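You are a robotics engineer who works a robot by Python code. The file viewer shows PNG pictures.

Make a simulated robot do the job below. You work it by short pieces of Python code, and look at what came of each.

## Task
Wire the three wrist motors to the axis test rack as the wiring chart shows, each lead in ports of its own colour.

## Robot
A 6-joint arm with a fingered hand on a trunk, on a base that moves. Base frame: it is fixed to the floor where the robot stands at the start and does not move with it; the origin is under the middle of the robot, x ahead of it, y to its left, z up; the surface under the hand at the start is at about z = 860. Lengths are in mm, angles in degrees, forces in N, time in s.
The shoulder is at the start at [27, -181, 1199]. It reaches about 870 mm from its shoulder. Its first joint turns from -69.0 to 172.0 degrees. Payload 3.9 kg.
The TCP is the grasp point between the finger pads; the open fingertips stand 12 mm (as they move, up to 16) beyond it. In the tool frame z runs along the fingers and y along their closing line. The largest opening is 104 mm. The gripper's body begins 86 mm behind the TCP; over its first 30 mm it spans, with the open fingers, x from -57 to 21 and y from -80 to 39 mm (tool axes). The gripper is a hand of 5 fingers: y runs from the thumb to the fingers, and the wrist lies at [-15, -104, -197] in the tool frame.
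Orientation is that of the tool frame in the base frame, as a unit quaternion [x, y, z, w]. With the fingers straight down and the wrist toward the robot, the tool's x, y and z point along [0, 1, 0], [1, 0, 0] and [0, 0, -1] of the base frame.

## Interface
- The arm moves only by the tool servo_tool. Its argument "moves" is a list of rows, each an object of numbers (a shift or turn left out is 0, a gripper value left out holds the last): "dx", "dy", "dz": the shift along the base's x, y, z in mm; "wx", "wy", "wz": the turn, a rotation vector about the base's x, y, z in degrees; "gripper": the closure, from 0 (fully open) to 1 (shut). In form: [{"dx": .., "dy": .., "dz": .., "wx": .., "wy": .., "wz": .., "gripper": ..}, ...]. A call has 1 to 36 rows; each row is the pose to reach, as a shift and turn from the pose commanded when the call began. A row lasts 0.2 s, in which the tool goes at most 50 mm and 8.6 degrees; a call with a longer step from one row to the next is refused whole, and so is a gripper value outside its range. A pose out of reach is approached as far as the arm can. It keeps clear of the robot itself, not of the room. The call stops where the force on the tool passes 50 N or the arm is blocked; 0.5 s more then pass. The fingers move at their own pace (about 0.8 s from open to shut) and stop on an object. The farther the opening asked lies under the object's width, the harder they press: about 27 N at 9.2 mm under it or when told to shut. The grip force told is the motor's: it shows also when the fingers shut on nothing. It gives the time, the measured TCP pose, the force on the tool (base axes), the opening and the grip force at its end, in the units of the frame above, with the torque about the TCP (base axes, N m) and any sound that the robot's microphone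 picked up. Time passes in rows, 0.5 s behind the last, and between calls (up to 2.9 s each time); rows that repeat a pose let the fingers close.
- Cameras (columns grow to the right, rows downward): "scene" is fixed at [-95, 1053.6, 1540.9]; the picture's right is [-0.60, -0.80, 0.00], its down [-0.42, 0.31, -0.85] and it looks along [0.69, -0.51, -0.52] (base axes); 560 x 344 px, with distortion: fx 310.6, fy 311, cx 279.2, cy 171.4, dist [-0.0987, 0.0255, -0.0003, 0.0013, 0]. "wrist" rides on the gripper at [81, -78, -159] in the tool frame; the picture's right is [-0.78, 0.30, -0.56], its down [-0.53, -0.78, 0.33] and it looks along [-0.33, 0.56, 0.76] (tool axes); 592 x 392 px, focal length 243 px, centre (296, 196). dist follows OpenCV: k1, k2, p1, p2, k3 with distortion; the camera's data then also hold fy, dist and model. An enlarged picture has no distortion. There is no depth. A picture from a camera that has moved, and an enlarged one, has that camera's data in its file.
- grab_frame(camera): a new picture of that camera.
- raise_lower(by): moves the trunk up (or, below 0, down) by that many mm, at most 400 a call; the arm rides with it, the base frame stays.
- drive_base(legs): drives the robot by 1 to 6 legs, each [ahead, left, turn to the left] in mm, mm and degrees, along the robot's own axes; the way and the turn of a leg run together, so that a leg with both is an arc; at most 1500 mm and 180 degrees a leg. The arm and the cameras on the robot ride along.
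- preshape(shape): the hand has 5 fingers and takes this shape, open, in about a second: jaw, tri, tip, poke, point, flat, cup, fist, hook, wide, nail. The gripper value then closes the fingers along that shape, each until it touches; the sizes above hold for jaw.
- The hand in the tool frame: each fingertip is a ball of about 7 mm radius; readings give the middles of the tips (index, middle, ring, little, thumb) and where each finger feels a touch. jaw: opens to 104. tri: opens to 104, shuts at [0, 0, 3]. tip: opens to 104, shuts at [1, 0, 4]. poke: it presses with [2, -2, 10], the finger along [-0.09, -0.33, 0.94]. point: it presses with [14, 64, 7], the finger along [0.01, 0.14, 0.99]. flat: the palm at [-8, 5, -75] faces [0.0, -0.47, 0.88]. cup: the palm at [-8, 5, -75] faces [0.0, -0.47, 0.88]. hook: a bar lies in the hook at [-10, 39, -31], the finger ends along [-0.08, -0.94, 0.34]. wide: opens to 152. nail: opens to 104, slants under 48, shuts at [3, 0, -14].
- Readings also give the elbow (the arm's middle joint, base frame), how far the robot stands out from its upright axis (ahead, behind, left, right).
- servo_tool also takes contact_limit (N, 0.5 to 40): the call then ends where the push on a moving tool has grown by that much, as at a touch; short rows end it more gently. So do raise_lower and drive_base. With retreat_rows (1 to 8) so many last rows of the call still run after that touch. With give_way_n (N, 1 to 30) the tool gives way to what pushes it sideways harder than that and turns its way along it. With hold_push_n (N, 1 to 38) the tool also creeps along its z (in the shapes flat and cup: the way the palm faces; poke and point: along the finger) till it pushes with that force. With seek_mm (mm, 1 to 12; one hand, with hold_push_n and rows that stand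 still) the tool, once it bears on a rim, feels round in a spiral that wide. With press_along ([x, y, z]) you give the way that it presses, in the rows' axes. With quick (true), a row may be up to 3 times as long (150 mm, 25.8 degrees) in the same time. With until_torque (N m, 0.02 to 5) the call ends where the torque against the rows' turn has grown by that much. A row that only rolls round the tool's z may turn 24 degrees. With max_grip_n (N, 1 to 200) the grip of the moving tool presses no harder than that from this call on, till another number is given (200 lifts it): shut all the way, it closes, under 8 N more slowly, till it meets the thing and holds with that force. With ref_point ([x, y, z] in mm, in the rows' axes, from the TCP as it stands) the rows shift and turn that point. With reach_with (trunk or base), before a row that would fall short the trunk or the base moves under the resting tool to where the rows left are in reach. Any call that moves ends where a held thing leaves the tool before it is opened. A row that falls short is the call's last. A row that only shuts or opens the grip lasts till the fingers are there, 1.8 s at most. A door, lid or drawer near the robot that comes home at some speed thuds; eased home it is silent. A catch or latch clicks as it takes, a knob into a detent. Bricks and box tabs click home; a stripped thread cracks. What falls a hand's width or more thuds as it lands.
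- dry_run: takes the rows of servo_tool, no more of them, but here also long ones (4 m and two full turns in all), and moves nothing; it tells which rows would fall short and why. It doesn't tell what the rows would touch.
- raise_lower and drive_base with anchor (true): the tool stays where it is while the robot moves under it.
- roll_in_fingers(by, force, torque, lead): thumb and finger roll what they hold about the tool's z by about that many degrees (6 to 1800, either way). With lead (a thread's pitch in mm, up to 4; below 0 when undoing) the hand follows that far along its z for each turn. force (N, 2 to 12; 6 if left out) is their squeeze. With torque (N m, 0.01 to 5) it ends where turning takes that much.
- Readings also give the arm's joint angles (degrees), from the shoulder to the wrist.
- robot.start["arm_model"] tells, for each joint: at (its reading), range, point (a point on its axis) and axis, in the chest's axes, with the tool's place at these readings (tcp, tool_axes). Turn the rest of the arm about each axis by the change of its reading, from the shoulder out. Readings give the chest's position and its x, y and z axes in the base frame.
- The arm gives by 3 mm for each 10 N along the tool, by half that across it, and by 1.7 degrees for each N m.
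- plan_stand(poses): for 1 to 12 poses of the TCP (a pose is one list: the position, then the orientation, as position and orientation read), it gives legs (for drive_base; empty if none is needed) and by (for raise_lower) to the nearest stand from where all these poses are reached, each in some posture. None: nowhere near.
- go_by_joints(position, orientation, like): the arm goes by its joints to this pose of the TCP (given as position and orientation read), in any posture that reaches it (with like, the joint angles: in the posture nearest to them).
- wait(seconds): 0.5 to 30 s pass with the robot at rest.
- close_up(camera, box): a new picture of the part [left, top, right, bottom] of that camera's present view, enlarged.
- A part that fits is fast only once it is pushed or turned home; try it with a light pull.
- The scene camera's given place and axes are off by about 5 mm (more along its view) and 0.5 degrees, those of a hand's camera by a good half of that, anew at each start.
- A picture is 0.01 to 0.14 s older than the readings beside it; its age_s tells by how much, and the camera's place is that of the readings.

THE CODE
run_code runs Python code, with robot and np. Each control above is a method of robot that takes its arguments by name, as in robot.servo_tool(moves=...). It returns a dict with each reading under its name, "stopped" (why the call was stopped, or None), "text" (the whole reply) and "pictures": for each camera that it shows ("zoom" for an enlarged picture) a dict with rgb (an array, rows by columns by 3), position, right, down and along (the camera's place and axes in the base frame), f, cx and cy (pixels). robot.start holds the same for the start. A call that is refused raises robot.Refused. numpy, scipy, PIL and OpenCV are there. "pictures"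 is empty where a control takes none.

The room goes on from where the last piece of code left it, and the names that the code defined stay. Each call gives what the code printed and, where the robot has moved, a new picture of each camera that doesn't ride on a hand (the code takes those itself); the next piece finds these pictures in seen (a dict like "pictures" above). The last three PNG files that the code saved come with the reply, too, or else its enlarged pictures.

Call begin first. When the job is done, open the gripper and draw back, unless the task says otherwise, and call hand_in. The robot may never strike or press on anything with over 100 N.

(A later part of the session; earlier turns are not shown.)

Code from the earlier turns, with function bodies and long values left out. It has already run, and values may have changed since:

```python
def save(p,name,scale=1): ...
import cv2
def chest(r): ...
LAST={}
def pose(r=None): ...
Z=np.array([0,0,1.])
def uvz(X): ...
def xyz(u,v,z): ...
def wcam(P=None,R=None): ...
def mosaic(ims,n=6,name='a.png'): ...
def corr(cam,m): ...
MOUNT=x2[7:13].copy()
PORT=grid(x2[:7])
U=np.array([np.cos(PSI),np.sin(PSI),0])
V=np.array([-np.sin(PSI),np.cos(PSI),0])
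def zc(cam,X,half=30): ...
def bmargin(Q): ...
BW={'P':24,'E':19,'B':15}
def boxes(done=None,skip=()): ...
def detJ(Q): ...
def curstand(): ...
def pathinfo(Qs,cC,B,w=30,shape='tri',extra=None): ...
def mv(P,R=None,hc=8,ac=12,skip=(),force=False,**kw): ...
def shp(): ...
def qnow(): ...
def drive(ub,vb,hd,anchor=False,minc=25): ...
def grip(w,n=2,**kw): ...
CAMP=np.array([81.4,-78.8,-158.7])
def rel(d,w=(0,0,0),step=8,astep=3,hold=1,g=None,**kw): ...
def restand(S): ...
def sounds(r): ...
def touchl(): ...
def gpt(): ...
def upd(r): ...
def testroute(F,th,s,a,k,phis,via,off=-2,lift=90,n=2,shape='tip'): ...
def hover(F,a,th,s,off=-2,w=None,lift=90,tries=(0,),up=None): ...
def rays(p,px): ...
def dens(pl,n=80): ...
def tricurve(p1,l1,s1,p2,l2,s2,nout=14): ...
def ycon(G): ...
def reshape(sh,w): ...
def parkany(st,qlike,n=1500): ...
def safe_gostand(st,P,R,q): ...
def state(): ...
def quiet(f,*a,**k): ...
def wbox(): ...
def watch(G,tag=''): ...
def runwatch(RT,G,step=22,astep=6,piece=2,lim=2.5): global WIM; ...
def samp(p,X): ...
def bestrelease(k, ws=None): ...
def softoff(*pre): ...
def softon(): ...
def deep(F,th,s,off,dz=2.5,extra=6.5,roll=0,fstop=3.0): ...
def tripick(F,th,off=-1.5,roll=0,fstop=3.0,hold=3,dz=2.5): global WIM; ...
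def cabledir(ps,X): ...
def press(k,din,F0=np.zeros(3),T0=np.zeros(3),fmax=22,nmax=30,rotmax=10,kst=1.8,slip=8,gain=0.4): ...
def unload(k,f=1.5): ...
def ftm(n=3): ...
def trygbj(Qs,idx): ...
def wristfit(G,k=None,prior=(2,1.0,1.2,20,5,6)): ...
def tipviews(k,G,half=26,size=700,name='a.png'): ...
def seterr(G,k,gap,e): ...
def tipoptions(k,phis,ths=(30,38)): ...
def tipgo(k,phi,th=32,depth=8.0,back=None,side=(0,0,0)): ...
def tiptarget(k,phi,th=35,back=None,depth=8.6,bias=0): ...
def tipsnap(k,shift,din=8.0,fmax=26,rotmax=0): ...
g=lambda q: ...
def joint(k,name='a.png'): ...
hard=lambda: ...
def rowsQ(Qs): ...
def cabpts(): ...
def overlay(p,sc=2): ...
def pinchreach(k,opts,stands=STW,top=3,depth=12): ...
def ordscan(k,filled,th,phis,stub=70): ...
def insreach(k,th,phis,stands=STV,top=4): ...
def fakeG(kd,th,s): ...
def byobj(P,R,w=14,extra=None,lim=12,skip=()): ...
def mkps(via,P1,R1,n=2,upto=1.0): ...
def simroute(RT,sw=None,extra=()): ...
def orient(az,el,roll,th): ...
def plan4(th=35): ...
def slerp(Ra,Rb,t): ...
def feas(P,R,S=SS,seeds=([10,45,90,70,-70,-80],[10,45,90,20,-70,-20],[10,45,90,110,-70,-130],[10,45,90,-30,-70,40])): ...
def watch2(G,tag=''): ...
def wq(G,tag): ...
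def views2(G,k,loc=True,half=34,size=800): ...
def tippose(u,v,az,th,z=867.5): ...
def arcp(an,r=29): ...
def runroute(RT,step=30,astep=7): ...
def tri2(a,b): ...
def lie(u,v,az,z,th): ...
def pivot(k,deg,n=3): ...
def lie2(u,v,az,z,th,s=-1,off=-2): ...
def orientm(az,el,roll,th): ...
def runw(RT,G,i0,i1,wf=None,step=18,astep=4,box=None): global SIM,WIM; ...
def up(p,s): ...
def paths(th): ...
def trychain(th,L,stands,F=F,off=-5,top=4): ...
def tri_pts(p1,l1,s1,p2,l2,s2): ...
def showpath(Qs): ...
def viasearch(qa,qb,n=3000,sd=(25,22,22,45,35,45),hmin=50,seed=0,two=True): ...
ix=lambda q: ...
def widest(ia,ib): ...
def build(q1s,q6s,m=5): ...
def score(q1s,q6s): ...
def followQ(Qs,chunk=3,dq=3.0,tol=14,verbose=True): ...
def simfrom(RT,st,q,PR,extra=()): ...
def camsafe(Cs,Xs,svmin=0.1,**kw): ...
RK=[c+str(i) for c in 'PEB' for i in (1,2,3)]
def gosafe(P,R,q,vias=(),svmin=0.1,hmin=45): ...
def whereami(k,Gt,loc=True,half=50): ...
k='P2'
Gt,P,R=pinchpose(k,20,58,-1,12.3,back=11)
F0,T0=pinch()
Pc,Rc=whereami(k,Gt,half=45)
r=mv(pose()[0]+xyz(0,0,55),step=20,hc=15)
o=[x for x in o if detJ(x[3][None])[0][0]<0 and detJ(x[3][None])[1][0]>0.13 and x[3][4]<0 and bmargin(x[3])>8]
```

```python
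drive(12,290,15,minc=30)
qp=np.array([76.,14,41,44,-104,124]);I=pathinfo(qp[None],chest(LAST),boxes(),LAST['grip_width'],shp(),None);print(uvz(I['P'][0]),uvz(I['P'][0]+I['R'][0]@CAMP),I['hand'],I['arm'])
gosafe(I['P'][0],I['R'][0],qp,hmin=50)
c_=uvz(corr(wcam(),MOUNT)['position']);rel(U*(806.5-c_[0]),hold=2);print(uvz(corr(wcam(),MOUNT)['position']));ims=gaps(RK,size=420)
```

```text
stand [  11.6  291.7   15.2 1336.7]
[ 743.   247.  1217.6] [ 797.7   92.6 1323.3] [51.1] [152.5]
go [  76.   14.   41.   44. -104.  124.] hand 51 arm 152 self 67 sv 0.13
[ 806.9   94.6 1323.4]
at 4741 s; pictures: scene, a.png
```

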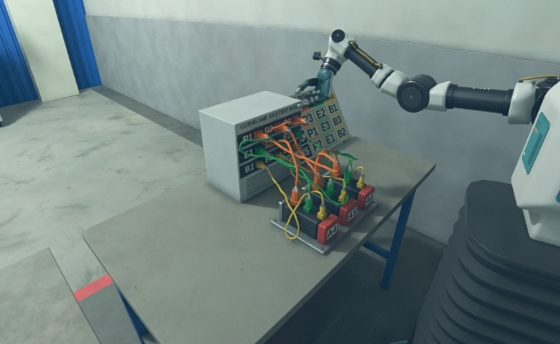

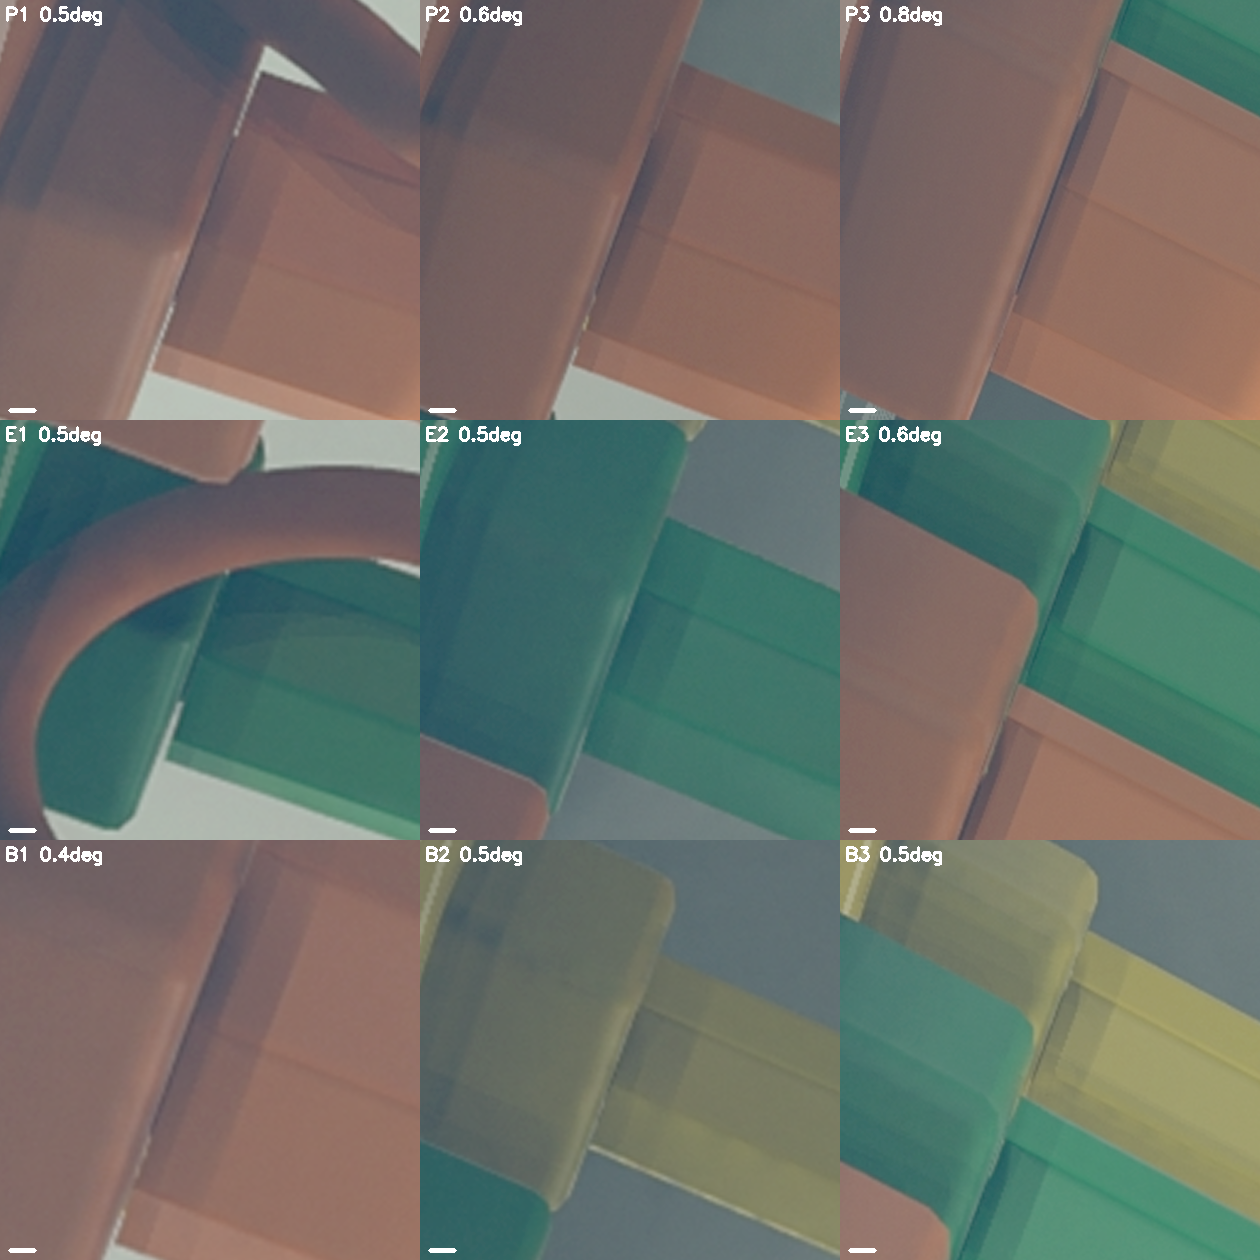

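```python
drive(-240,290,15,minc=30);upd(robot.servo_tool(moves=[{'gripper':0}]*4,max_grip_n=200))
o=camplan([xyz(u,v,z) for u in (400,460,520) for v in (120,200,280) for z in (1300,1360,1420)],[PORT[x] for x in ('P1','P3','A4B','A6B')]+[xyz(600,480,880),xyz(620,110,880)],n=4000,top=200,hmin=70)
o=[x for x in o if detJ(x[3][None])[0][0]<0 and detJ(x[3][None])[1][0]>0.13 and x[3][4]<0 and bmargin(x[3])>8]
for sc,P_,R_,q,h in o[:4]: print(uvz(P_+R_@CAMP).round(),uvz(P_).round(),q.round(),round(h))
if o:
    sc,P_,R_,q,h=o[0];gosafe(P_,R_,q,hmin=60)
pW=zc('wrist',xyz(660,290,1000),150);save(pW,'a.png',3);print(uvz(pW['position']),uvz(pose()[0]))
pS=zc('scene',xyz(690,230,1000),75);save(pS,'b.png',3)
```

```text
stand [-238.9  290.5   14.5 1337.4]
cam cands 71 30 [(38, [460.0, 200.0, 1420.0], 174), (47, [460.0, 280.0, 1420.0], 142), (49, [400.0, 120.0, 1420.0], 212)]
[ 460.  200. 1420.] [ 488.  161. 1231.] [ 64.   5.  69. -13. -99.  67.] 174
[ 460.  280. 1420.] [ 474.  229. 1232.] [  68.   -4.   62.  -23. -102.   68.] 142
[ 400.  120. 1420.] [ 478.   93. 1243.] [ 53.  20.  88.  10. -92.  55.] 212
[ 400.  280. 1360.] [ 434.  229. 1175.] [ 51.  -7.  83. -25. -99.  63.] 131
go [ 64.   5.  69. -13. -99.  67.] hand 116 arm 259 self 99 sv 0.14
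[ 461.6  204.7 1420.5] [ 486.9  163.3 1231.6]
at 4761 s; pictures: scene, a.png, b.png
```

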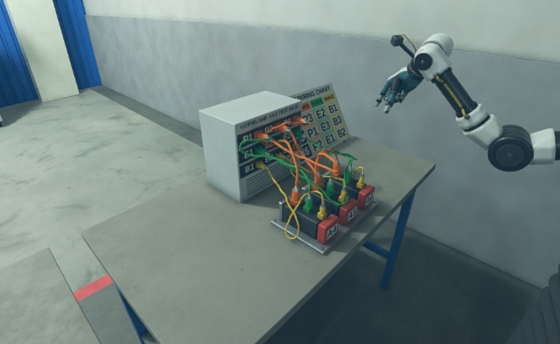

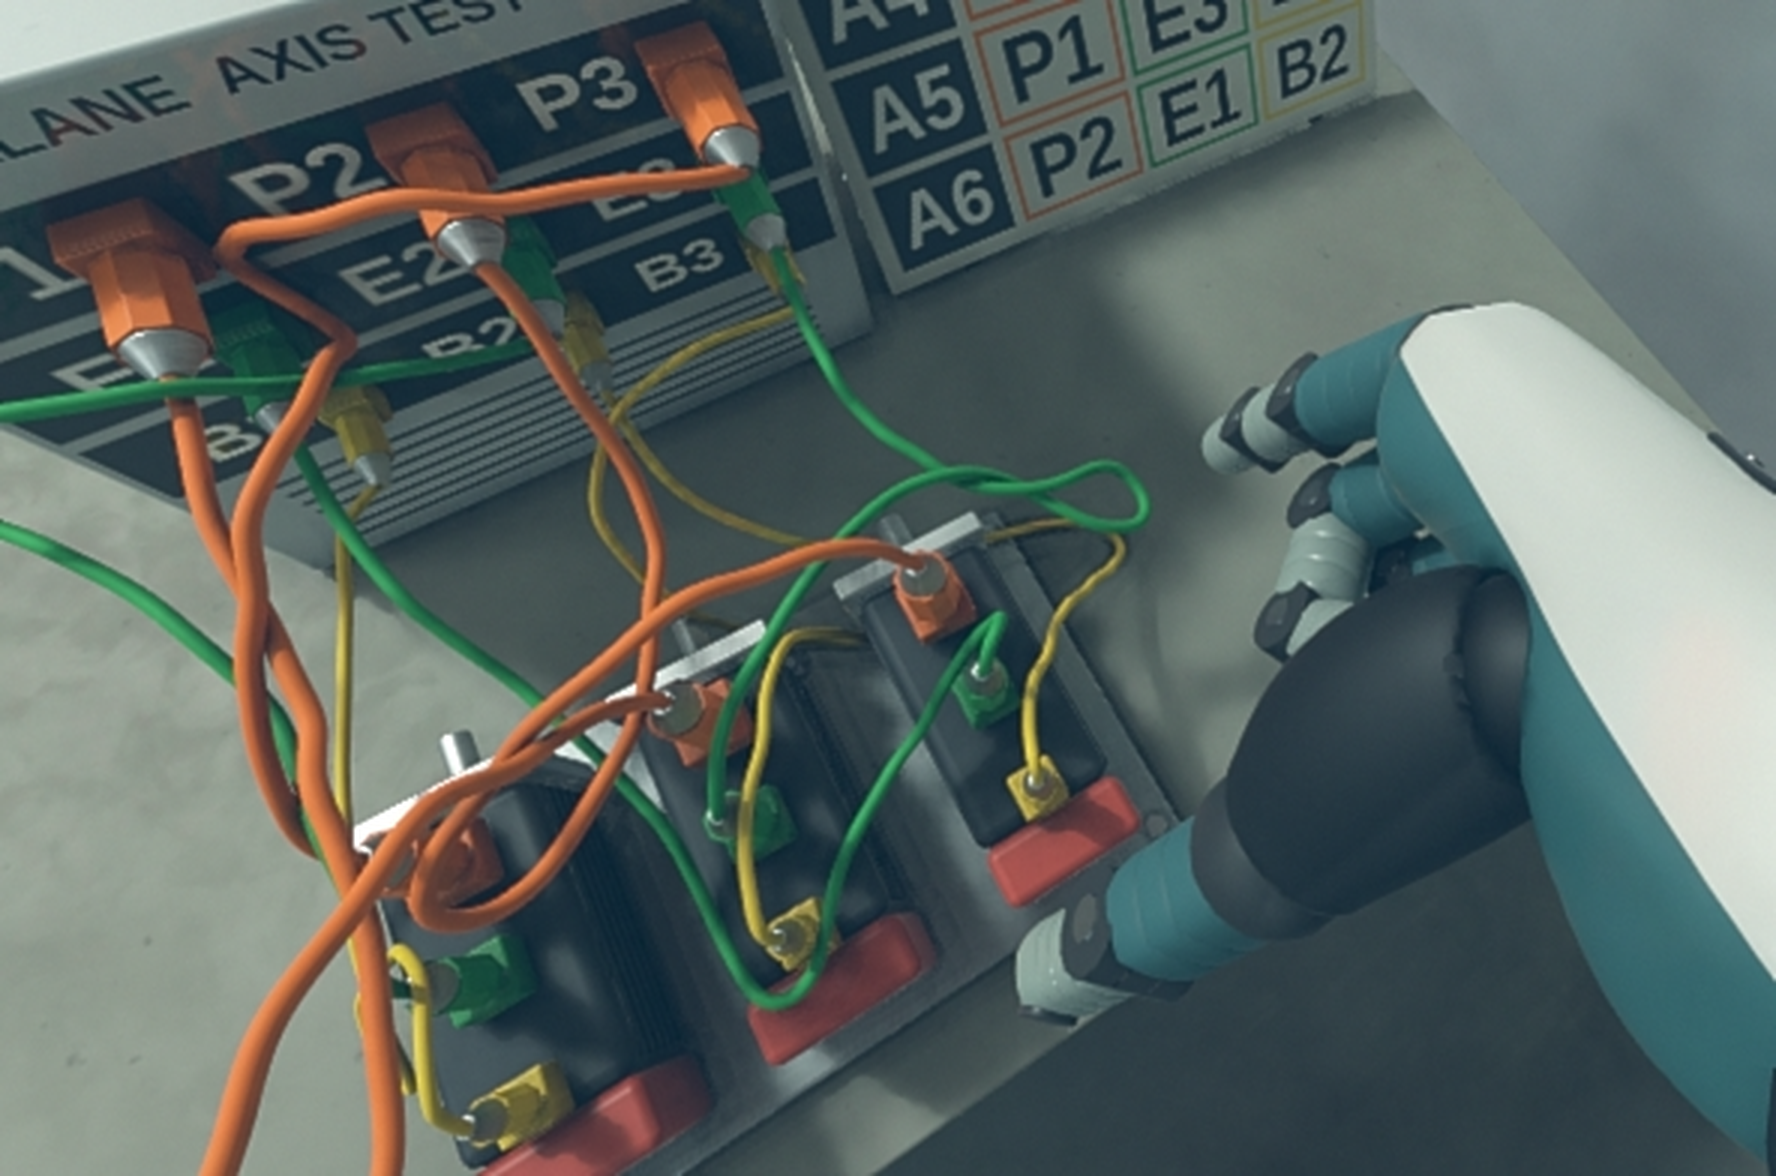

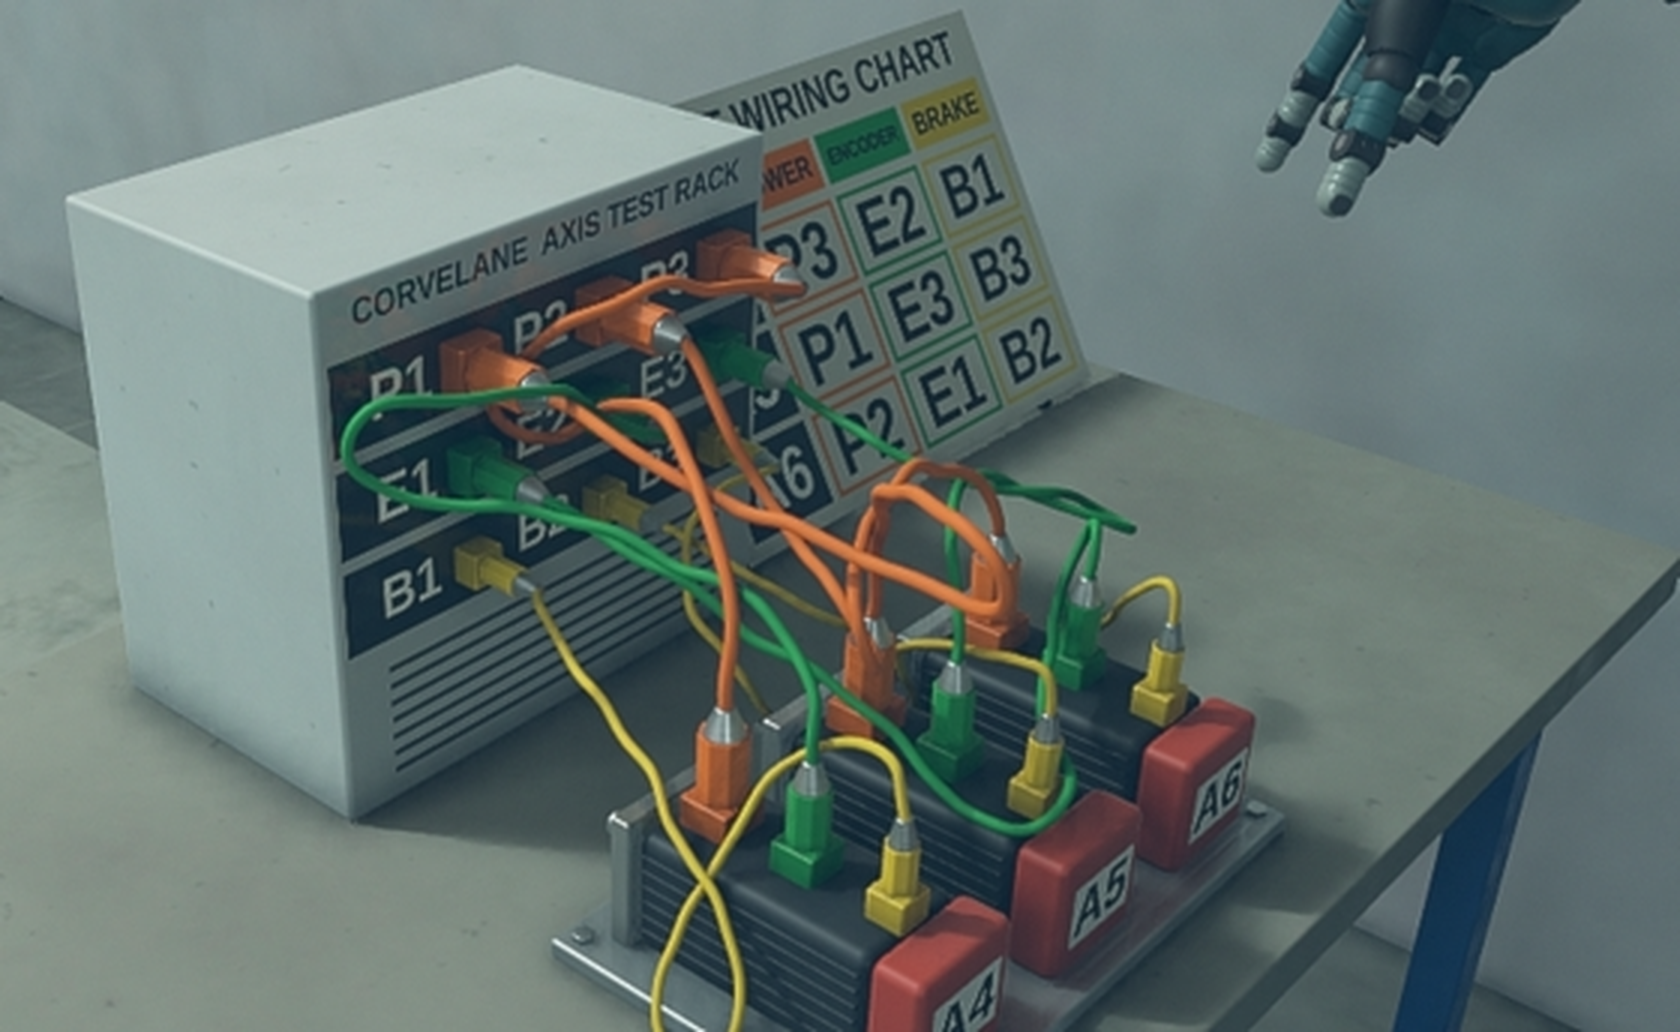

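```python
drive(-288,290,15,minc=30);r=upd(robot.wait(seconds=8));print(r['force'],r['grip_width'],touchl(),uvz(pose()[0]),sounds(r))
s0=robot.start['pictures']['scene']['rgb'];s1=robot.grab_frame(camera='scene')['pictures']['scene']['rgb']
crop=lambda im:cv2.resize(np.asarray(im)[60:300,130:450],None,fx=3,fy=3,interpolation=cv2.INTER_CUBIC)
mosaic([crop(s0),crop(s1)],name='a.png')
```

```text
stand [-284.4  291.2   15.1 1336.6]
[0.3, -0.7, -0.8] 92.9 [] [ 439.3  166.2 1231.6] []
at 4774 s; pictures: scene, a.png
```

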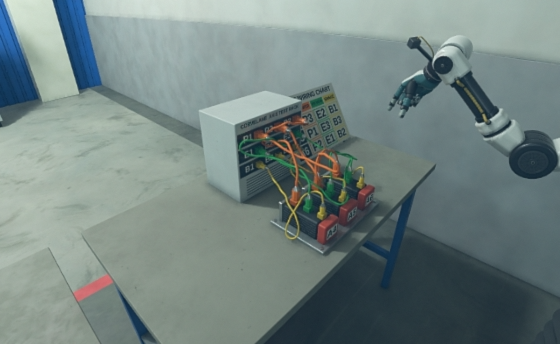

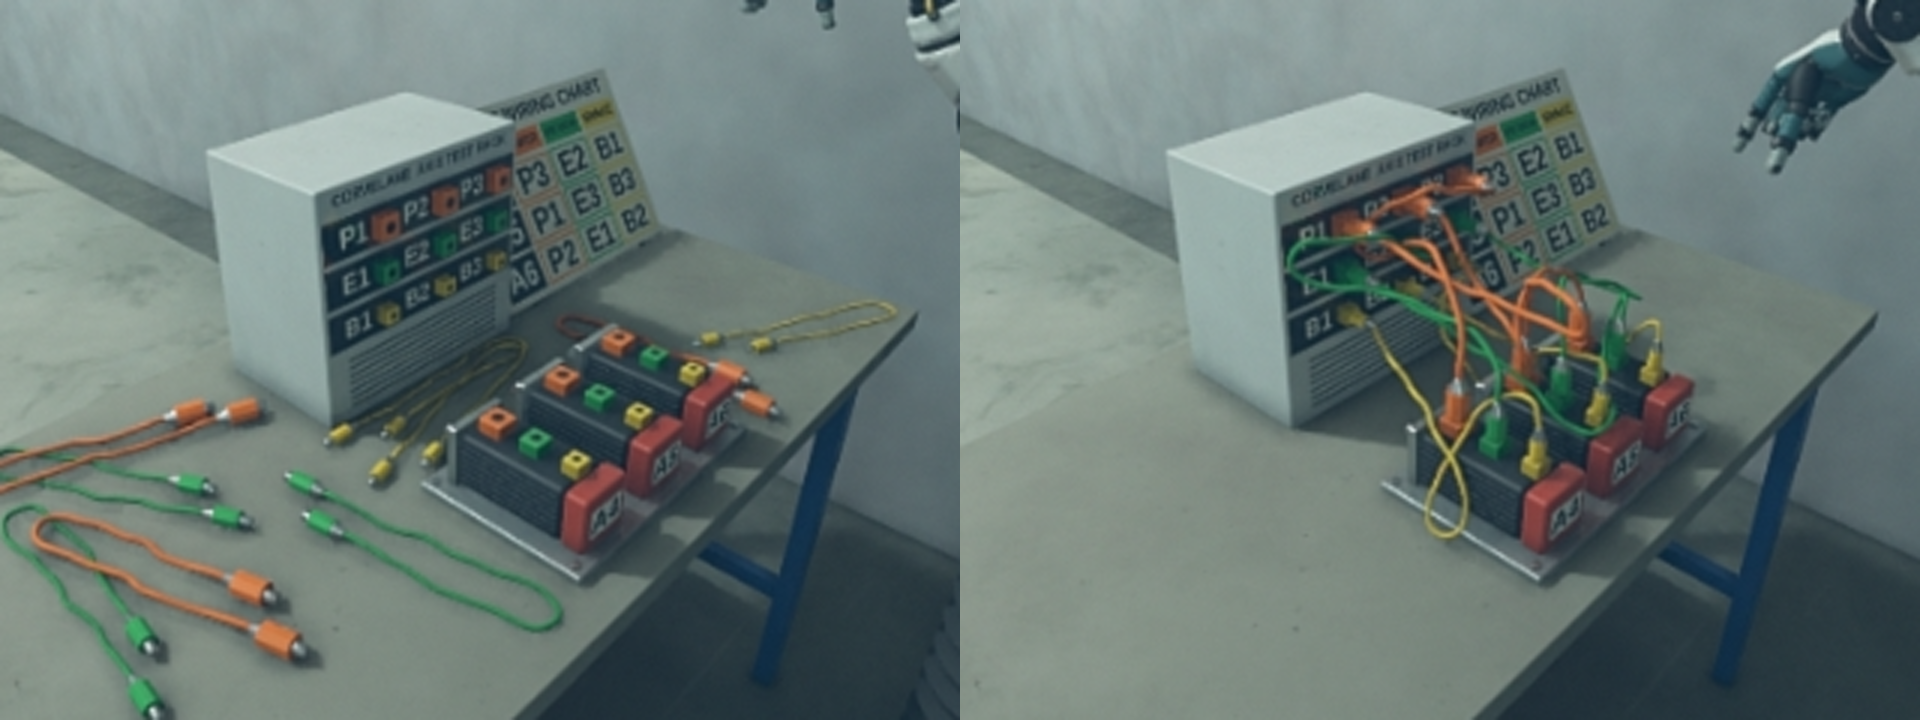

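Request:
hand_in()

```text
Handed in.
```

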